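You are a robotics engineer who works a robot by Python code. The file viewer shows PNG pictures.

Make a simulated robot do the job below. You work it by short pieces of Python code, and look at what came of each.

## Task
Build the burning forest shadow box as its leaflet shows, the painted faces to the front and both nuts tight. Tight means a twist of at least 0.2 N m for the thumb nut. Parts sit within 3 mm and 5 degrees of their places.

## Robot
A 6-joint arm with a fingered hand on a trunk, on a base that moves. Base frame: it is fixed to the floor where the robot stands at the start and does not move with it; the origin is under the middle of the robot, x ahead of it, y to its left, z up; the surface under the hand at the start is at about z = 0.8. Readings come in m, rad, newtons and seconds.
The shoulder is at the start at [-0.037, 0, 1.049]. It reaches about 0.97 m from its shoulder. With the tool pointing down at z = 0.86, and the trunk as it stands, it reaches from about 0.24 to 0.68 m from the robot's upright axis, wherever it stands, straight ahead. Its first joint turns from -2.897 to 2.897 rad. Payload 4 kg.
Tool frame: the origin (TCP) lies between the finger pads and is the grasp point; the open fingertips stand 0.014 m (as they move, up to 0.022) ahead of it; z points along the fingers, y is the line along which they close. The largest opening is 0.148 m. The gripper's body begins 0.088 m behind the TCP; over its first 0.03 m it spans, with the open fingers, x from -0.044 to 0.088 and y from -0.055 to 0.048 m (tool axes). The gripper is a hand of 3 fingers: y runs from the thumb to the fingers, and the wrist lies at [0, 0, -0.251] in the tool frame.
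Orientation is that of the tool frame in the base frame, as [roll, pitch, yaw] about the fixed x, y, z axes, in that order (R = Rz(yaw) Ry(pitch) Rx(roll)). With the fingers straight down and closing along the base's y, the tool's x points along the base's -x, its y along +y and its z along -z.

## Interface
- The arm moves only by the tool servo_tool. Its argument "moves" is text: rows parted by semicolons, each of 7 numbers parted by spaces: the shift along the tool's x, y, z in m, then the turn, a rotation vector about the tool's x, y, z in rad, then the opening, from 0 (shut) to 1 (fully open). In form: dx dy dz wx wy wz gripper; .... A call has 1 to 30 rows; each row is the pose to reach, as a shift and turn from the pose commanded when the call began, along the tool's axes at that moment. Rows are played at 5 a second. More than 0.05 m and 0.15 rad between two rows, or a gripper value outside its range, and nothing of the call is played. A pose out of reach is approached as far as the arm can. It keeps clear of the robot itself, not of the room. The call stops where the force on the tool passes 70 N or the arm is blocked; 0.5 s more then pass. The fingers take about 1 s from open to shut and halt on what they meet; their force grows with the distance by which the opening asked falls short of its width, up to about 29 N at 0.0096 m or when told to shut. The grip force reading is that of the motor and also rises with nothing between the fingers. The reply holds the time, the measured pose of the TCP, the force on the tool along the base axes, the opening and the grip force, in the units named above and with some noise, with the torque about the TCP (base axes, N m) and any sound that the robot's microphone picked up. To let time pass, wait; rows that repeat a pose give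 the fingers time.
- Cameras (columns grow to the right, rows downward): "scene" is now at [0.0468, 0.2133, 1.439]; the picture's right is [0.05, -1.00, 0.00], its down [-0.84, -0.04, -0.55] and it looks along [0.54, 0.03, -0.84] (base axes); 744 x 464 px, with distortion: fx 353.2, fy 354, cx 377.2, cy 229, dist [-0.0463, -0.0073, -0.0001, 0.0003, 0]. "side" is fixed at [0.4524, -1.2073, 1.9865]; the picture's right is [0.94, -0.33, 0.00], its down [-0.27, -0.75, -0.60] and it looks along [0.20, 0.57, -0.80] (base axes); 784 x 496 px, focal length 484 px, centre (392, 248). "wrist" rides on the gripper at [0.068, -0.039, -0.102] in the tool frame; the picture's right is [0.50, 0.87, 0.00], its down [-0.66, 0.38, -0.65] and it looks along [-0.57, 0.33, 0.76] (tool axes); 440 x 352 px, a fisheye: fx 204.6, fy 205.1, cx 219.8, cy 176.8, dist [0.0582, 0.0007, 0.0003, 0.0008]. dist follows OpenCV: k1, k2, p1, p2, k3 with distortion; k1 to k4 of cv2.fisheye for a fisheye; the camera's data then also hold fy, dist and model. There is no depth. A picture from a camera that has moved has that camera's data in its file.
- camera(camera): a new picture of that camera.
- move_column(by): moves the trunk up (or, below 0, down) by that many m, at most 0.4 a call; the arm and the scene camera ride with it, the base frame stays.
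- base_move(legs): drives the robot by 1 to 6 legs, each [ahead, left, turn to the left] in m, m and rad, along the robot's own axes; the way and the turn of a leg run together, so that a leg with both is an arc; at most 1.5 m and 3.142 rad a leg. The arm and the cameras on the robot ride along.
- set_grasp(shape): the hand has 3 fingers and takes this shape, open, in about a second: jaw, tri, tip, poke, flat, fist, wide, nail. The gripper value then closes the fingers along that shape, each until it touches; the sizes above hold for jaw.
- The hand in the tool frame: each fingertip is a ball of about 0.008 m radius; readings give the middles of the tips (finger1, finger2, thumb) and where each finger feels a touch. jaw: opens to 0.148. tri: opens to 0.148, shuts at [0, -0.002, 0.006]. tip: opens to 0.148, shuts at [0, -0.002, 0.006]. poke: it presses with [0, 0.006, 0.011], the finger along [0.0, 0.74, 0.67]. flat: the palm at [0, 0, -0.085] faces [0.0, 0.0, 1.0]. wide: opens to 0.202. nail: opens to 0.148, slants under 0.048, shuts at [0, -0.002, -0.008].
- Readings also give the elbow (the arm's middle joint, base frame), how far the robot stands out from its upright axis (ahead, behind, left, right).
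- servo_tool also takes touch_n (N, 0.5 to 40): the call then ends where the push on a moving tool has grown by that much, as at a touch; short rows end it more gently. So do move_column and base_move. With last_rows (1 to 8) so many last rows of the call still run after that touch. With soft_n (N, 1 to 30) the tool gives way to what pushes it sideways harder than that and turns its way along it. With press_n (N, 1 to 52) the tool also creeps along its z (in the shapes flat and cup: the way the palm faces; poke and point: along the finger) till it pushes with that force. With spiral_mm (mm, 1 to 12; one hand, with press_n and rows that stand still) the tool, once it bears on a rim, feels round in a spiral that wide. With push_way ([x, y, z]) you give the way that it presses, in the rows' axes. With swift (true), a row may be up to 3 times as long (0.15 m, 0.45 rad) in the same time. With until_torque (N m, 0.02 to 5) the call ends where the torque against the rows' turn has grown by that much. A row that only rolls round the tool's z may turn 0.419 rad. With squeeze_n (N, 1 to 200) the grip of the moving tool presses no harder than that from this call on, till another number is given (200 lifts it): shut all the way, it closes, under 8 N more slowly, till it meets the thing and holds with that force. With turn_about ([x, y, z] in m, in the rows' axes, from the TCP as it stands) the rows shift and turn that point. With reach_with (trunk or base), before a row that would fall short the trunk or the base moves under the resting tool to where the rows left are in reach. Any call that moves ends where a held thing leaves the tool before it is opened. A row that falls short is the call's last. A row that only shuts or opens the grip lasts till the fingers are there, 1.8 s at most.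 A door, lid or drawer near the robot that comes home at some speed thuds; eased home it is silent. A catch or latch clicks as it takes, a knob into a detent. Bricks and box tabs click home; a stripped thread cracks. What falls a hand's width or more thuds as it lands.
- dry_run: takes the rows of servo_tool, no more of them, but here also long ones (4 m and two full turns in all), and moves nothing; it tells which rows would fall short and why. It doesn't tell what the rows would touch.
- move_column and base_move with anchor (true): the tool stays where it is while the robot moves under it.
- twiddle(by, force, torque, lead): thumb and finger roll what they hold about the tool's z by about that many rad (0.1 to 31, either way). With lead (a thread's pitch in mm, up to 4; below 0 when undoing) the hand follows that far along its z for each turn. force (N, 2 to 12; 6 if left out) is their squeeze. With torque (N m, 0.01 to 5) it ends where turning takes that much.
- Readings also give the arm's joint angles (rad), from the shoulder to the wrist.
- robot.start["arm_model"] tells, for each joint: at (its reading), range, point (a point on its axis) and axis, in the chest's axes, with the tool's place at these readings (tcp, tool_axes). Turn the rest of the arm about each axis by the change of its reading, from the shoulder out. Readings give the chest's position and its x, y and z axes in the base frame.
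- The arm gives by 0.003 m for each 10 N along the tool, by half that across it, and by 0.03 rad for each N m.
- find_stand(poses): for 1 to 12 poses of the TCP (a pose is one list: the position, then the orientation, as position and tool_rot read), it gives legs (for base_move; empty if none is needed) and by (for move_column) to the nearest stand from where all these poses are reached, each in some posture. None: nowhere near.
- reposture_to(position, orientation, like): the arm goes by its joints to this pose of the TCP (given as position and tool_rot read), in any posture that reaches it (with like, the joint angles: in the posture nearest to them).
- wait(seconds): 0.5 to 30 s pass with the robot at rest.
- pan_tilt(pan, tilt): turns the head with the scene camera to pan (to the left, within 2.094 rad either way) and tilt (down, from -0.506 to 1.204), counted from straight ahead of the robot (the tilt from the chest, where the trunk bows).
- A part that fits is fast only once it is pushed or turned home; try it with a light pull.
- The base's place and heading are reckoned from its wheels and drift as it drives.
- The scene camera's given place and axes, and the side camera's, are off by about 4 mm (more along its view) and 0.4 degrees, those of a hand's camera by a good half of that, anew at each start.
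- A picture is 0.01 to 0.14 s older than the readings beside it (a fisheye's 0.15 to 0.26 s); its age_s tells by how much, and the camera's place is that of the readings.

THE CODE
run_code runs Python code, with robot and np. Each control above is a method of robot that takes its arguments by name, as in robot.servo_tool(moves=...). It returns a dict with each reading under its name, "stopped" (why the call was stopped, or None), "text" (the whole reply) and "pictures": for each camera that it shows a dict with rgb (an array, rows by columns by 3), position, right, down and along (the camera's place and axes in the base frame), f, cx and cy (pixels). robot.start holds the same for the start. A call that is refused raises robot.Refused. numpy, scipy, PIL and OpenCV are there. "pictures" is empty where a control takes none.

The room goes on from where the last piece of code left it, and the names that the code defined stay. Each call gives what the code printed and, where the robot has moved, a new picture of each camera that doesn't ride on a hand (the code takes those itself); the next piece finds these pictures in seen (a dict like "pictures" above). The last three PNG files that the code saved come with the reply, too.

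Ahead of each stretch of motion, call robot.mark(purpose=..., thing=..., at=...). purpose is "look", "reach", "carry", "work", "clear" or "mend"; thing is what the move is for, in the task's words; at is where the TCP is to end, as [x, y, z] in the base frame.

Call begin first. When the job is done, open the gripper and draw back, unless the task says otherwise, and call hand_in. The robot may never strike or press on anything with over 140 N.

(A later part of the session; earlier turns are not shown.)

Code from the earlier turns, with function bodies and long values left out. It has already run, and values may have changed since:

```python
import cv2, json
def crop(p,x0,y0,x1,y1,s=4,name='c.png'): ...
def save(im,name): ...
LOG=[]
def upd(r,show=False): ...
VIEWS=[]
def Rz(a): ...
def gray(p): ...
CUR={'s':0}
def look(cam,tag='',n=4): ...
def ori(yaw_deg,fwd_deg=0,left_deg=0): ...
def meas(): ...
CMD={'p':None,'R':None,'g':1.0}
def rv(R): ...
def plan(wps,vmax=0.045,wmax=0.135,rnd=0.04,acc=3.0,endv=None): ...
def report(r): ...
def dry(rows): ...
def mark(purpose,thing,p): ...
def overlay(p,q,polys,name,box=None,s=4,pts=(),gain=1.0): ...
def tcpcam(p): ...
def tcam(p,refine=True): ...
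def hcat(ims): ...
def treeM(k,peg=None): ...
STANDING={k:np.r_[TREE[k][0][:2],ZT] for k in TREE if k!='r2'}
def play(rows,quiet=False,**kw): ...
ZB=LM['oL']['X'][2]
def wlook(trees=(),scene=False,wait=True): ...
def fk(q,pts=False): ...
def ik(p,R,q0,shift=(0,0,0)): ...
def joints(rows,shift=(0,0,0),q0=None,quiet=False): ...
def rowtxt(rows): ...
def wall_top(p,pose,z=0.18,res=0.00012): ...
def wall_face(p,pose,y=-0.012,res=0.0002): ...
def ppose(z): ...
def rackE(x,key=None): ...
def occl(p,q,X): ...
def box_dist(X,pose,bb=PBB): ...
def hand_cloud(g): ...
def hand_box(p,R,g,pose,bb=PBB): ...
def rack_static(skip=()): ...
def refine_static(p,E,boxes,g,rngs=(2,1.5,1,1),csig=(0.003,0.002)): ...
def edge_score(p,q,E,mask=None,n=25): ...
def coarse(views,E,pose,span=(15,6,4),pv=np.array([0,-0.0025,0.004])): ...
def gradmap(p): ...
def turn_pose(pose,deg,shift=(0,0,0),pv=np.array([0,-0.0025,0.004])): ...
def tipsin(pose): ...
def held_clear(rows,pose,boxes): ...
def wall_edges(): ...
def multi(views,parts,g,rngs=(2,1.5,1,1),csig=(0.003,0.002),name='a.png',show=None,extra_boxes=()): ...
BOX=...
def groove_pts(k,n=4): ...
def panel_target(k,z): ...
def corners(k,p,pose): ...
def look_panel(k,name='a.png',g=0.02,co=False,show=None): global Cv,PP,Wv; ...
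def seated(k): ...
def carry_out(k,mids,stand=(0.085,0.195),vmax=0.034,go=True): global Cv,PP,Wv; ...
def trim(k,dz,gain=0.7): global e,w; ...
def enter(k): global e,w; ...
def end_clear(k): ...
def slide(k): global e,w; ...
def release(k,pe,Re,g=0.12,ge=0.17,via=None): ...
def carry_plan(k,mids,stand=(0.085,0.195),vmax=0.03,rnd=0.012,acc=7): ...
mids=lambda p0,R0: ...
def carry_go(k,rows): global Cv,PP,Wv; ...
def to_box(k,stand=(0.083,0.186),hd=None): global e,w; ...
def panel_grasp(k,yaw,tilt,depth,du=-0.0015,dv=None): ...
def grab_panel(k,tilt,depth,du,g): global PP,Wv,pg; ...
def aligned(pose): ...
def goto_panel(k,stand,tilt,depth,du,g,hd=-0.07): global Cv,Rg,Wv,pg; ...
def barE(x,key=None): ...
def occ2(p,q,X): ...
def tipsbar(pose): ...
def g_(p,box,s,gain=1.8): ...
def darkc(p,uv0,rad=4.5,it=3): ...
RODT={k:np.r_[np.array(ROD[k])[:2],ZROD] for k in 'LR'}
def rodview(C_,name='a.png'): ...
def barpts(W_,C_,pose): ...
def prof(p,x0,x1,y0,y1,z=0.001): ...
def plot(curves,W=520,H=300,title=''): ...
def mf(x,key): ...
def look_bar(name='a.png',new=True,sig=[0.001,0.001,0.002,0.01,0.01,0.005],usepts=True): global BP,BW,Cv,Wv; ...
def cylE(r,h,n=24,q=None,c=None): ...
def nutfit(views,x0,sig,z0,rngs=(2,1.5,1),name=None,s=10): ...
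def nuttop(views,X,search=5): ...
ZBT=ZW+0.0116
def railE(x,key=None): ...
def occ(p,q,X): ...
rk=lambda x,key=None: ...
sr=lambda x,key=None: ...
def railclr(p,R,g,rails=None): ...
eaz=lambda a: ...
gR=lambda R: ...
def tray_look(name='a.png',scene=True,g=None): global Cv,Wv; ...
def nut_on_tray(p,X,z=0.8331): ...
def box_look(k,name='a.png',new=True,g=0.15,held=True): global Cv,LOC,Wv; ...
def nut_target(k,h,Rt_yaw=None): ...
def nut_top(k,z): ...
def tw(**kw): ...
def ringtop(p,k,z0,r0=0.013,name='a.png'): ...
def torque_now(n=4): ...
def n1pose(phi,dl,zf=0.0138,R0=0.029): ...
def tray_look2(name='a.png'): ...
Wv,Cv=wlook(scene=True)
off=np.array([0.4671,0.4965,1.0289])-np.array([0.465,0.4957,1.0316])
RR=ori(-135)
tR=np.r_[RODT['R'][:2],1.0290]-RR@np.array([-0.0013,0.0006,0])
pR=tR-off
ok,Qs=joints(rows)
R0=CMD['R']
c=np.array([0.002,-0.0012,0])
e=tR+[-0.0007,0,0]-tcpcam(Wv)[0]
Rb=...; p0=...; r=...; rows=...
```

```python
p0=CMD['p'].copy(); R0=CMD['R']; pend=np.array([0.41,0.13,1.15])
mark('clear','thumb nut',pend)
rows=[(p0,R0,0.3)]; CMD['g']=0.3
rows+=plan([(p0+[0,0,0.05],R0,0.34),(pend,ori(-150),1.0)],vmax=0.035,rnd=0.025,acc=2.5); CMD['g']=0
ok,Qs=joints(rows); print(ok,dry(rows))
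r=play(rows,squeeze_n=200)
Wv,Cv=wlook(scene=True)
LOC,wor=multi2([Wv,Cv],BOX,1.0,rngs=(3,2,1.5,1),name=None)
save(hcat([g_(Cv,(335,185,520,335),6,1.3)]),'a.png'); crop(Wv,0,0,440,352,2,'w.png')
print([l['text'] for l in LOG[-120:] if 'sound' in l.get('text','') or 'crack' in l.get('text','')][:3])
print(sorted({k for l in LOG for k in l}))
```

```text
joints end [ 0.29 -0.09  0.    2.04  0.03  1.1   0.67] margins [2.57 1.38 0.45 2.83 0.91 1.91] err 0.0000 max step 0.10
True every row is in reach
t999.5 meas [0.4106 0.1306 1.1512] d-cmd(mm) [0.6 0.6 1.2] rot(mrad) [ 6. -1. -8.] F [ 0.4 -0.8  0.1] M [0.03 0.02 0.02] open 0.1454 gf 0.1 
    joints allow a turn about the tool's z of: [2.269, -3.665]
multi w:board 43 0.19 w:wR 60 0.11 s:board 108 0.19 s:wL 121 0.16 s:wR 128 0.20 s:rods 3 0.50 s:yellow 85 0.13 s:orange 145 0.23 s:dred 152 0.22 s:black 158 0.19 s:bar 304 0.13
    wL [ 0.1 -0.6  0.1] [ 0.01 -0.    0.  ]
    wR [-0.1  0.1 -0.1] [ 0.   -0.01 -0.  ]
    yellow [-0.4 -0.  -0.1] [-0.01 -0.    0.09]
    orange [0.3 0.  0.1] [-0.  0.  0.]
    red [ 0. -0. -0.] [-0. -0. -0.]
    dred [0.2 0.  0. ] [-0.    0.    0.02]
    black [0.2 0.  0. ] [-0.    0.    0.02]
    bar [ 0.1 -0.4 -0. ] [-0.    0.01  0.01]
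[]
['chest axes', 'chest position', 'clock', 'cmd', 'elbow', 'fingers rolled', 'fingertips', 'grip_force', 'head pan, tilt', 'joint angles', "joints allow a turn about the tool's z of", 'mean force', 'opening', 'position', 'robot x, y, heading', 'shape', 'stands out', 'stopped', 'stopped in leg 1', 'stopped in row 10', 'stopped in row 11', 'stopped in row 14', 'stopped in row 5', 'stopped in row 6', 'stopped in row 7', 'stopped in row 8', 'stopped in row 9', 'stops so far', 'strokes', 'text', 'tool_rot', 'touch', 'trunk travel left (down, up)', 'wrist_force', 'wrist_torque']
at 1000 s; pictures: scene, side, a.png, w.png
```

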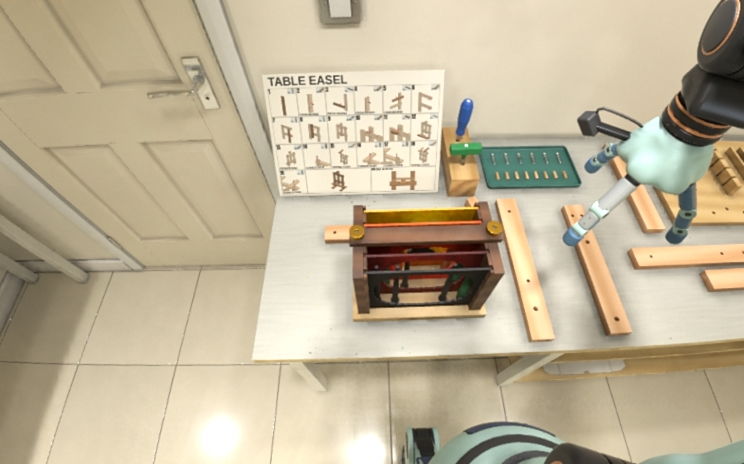

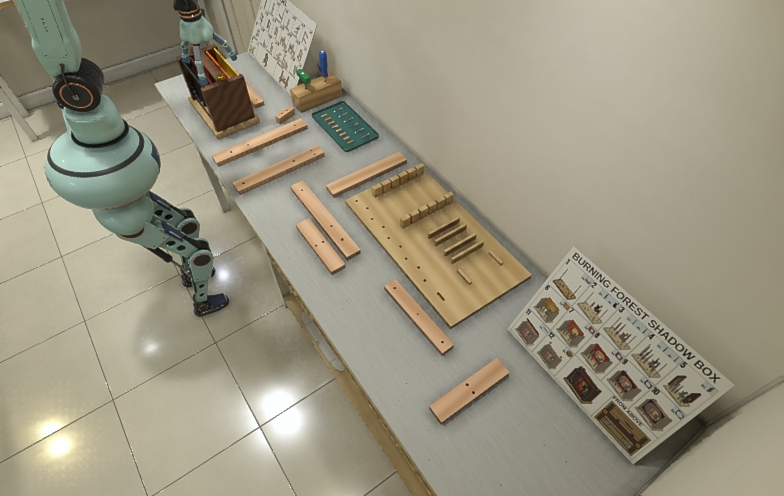

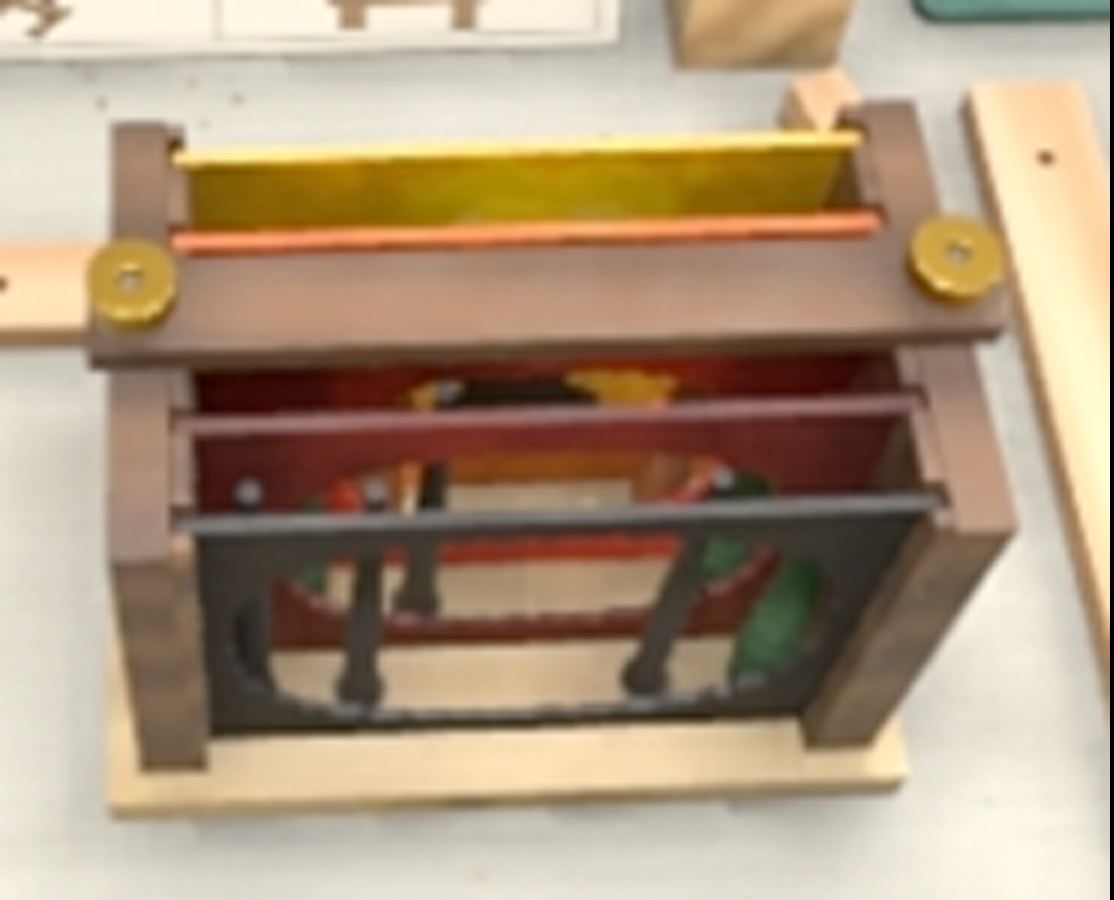

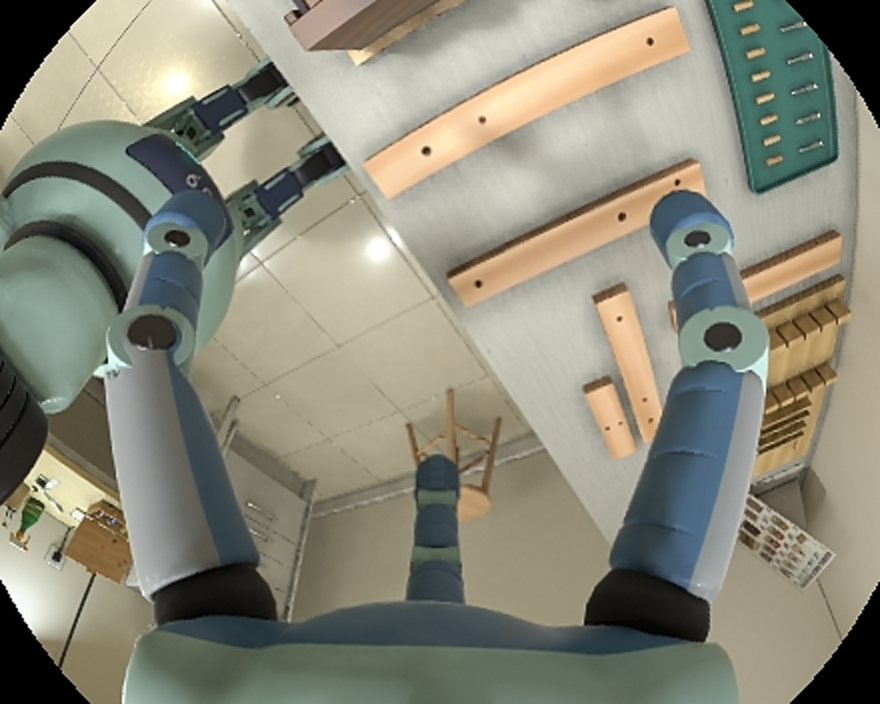

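```python
s0=robot.start['pictures']['side']['rgb']; s1=look('side')['rgb']
save(np.vstack([cv2.resize(np.ascontiguousarray(s[0:470,130:760]),None,fx=1.6,fy=1.6,interpolation=cv2.INTER_CUBIC) for s in(s0,s1)]),'a.png')
q=tcam(Cv); P=[]
for k in STANDING:
    try:
        M=(treeM(k)+STANDING[k]).reshape(-1,3); top=M[M[:,2]>M[:,2].max()-0.001].mean(0); b=np.r_[top[:2],ZB]; P.append([b,top])
    except Exception as ex: print(k,ex)
overlay(Cv,q,P,'b.png',(335,185,520,335),7,(),1.5)
```

```text
at 1000 s; pictures: a.png, b.png
```

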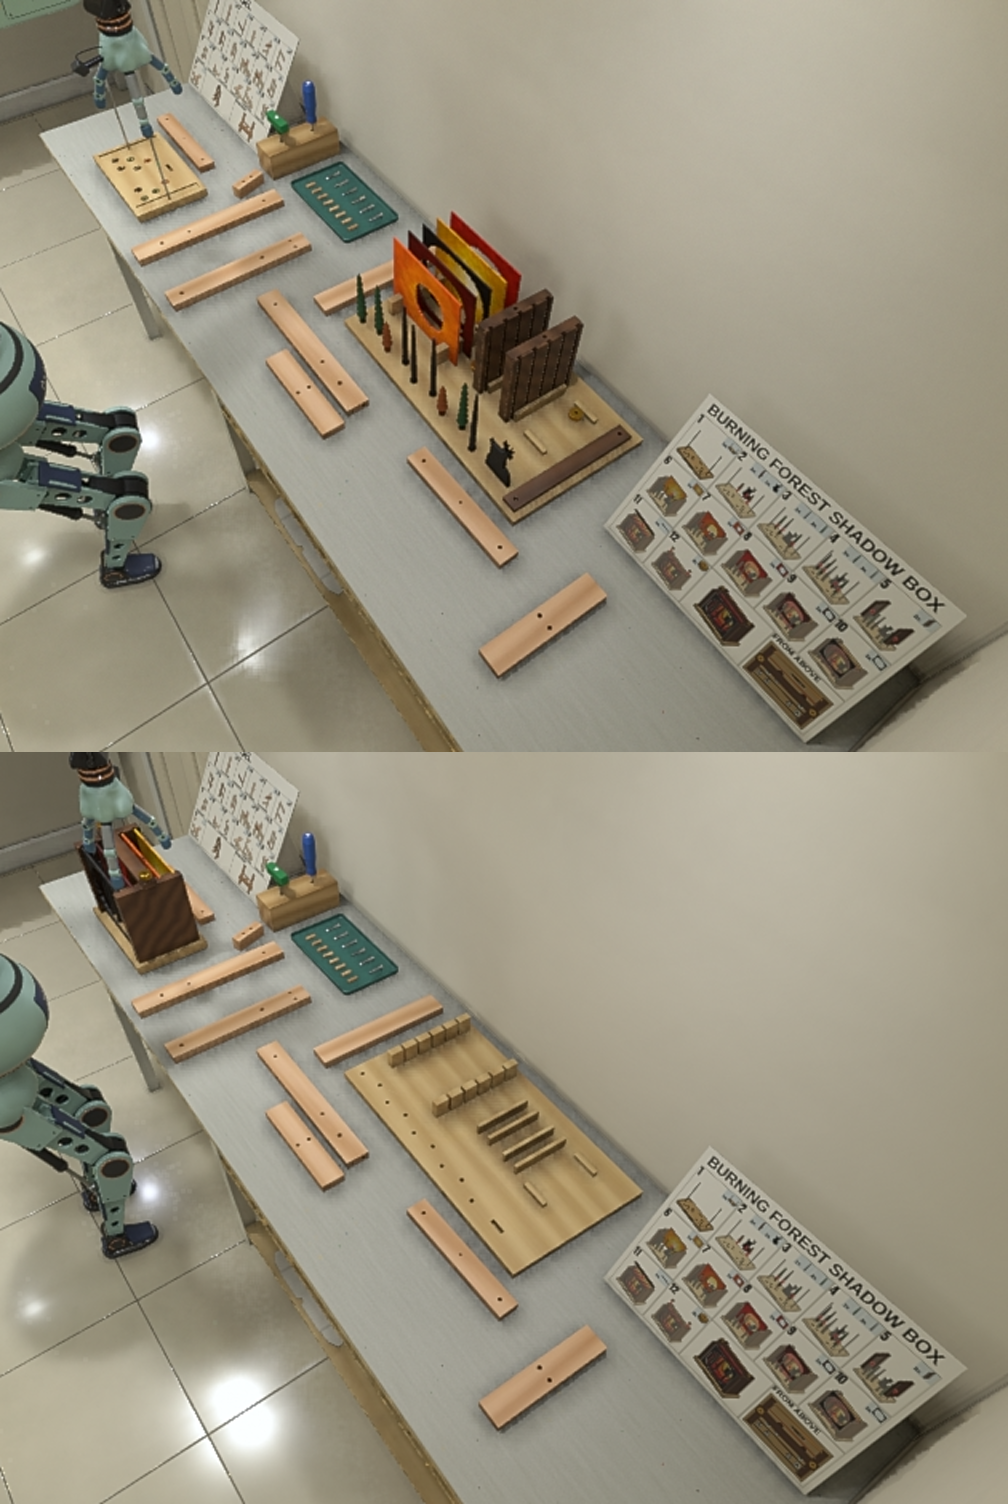

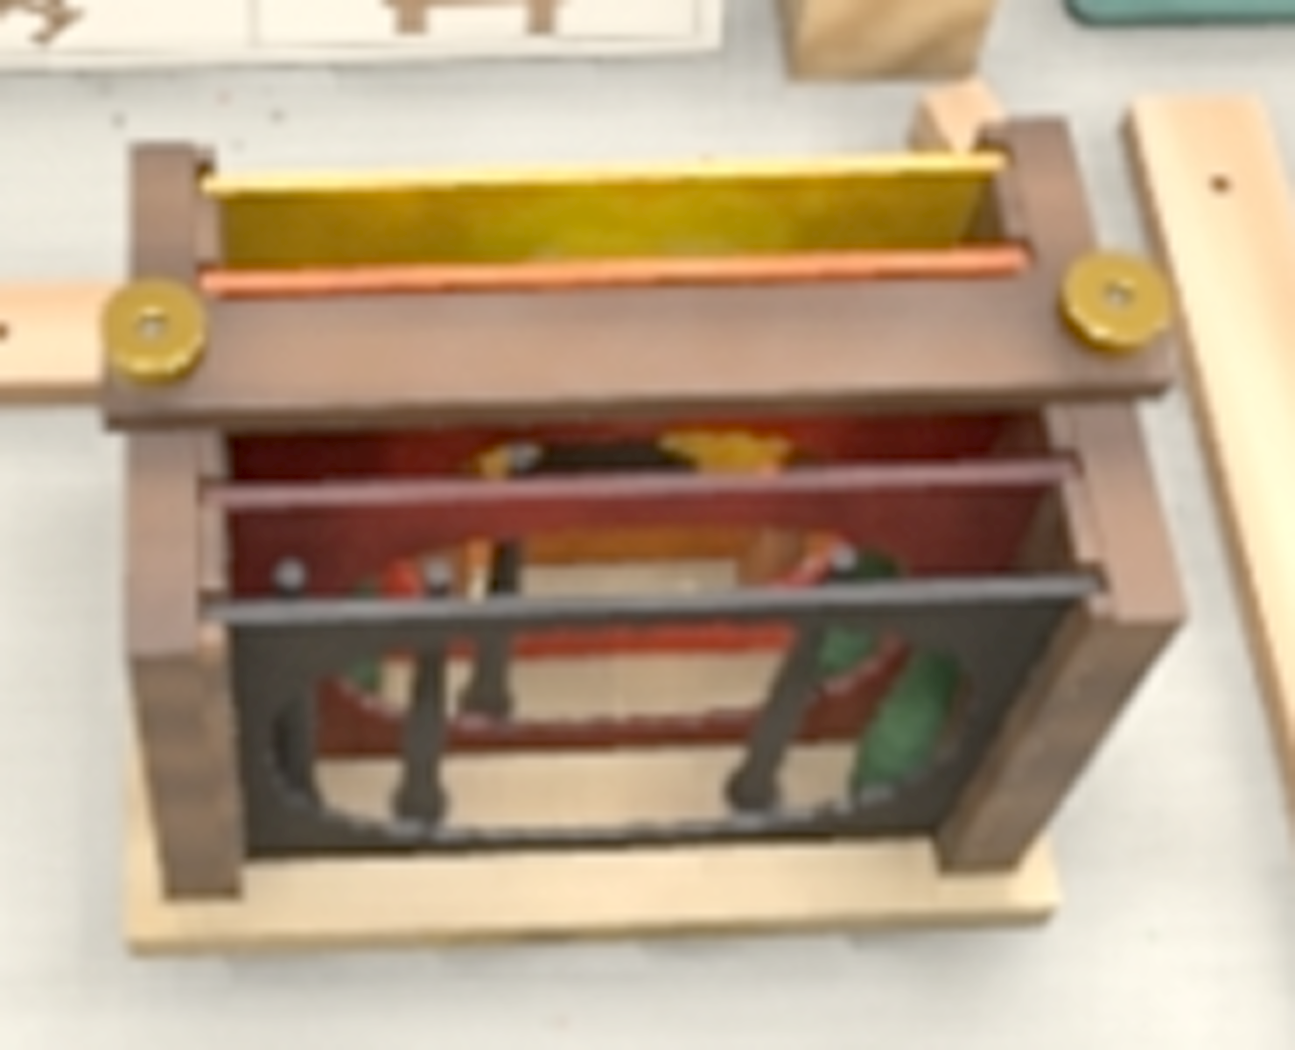

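```python
S25=[v for v in VIEWS if v['cam']=='scene' and v.get('stand',v.get('s'))==CUR['s']] or [v for v in VIEWS if v['cam']=='scene'][-14:]
print([v['tag'] for v in S25],[k for k in S25[0] if k!='rgb'])
b=(345,225,510,325); A=g_(S25[1],b,5,1.6); B_=g_(Cv,b,5,1.6)
Ga,Gb=[gray(p)[b[1]:b[3],b[0]:b[2]].astype(np.float32) for p in(S25[1],Cv)]
Ga*=np.median(Gb[25:])/np.median(Ga[25:]); D_=cv2.resize(np.clip(128+3*(Gb-Ga),0,255).astype(np.uint8),None,fx=5,fy=5,interpolation=cv2.INTER_CUBIC)
save(np.vstack([hcat([A,B_]),hcat([np.dstack([D_]*3),A*0])]),'a.png')
```

```text
['S313', 'S315', 'S317', 'S319', 'S321', 'S323', 'S325', 'S327', 'S329', 'S331', 'S333'] ['position', 'right', 'down', 'along', 'f', 'cx', 'cy', 'fy', 'dist', 'model', 'age_s', 'cam', 'stand', 'tag', 'rd', '_g', 'obs']
at 1000 s; pictures: a.png
```

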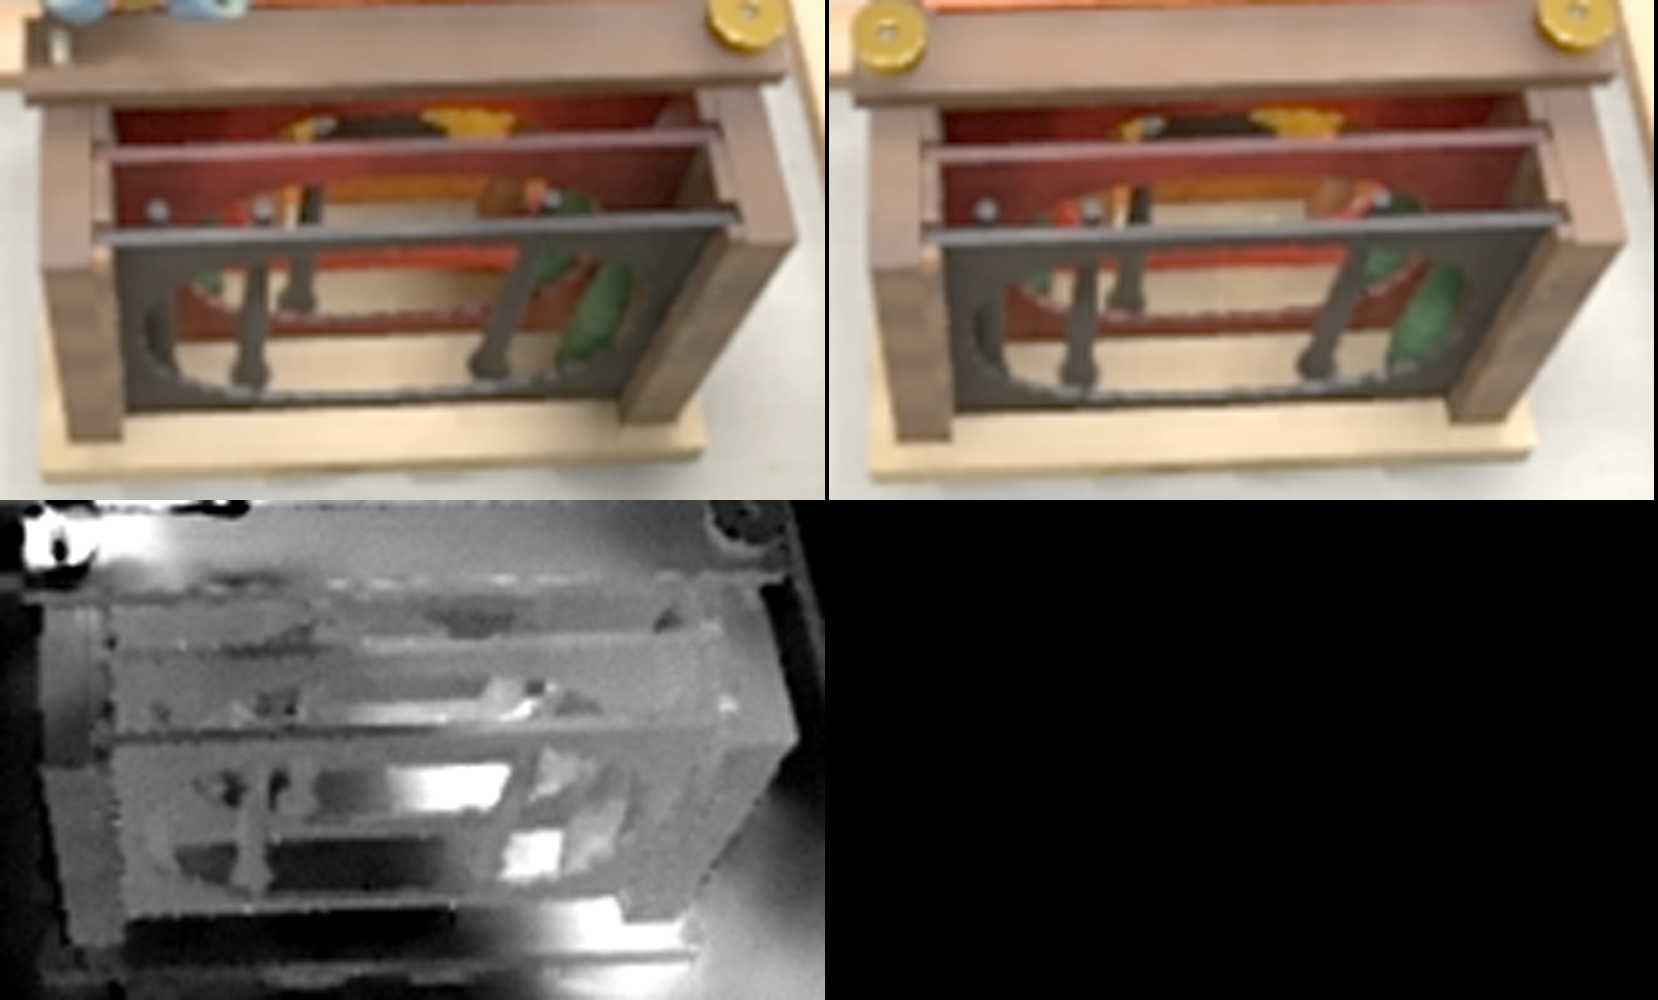

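Request:
hand_in()

```text
Handed in.
```

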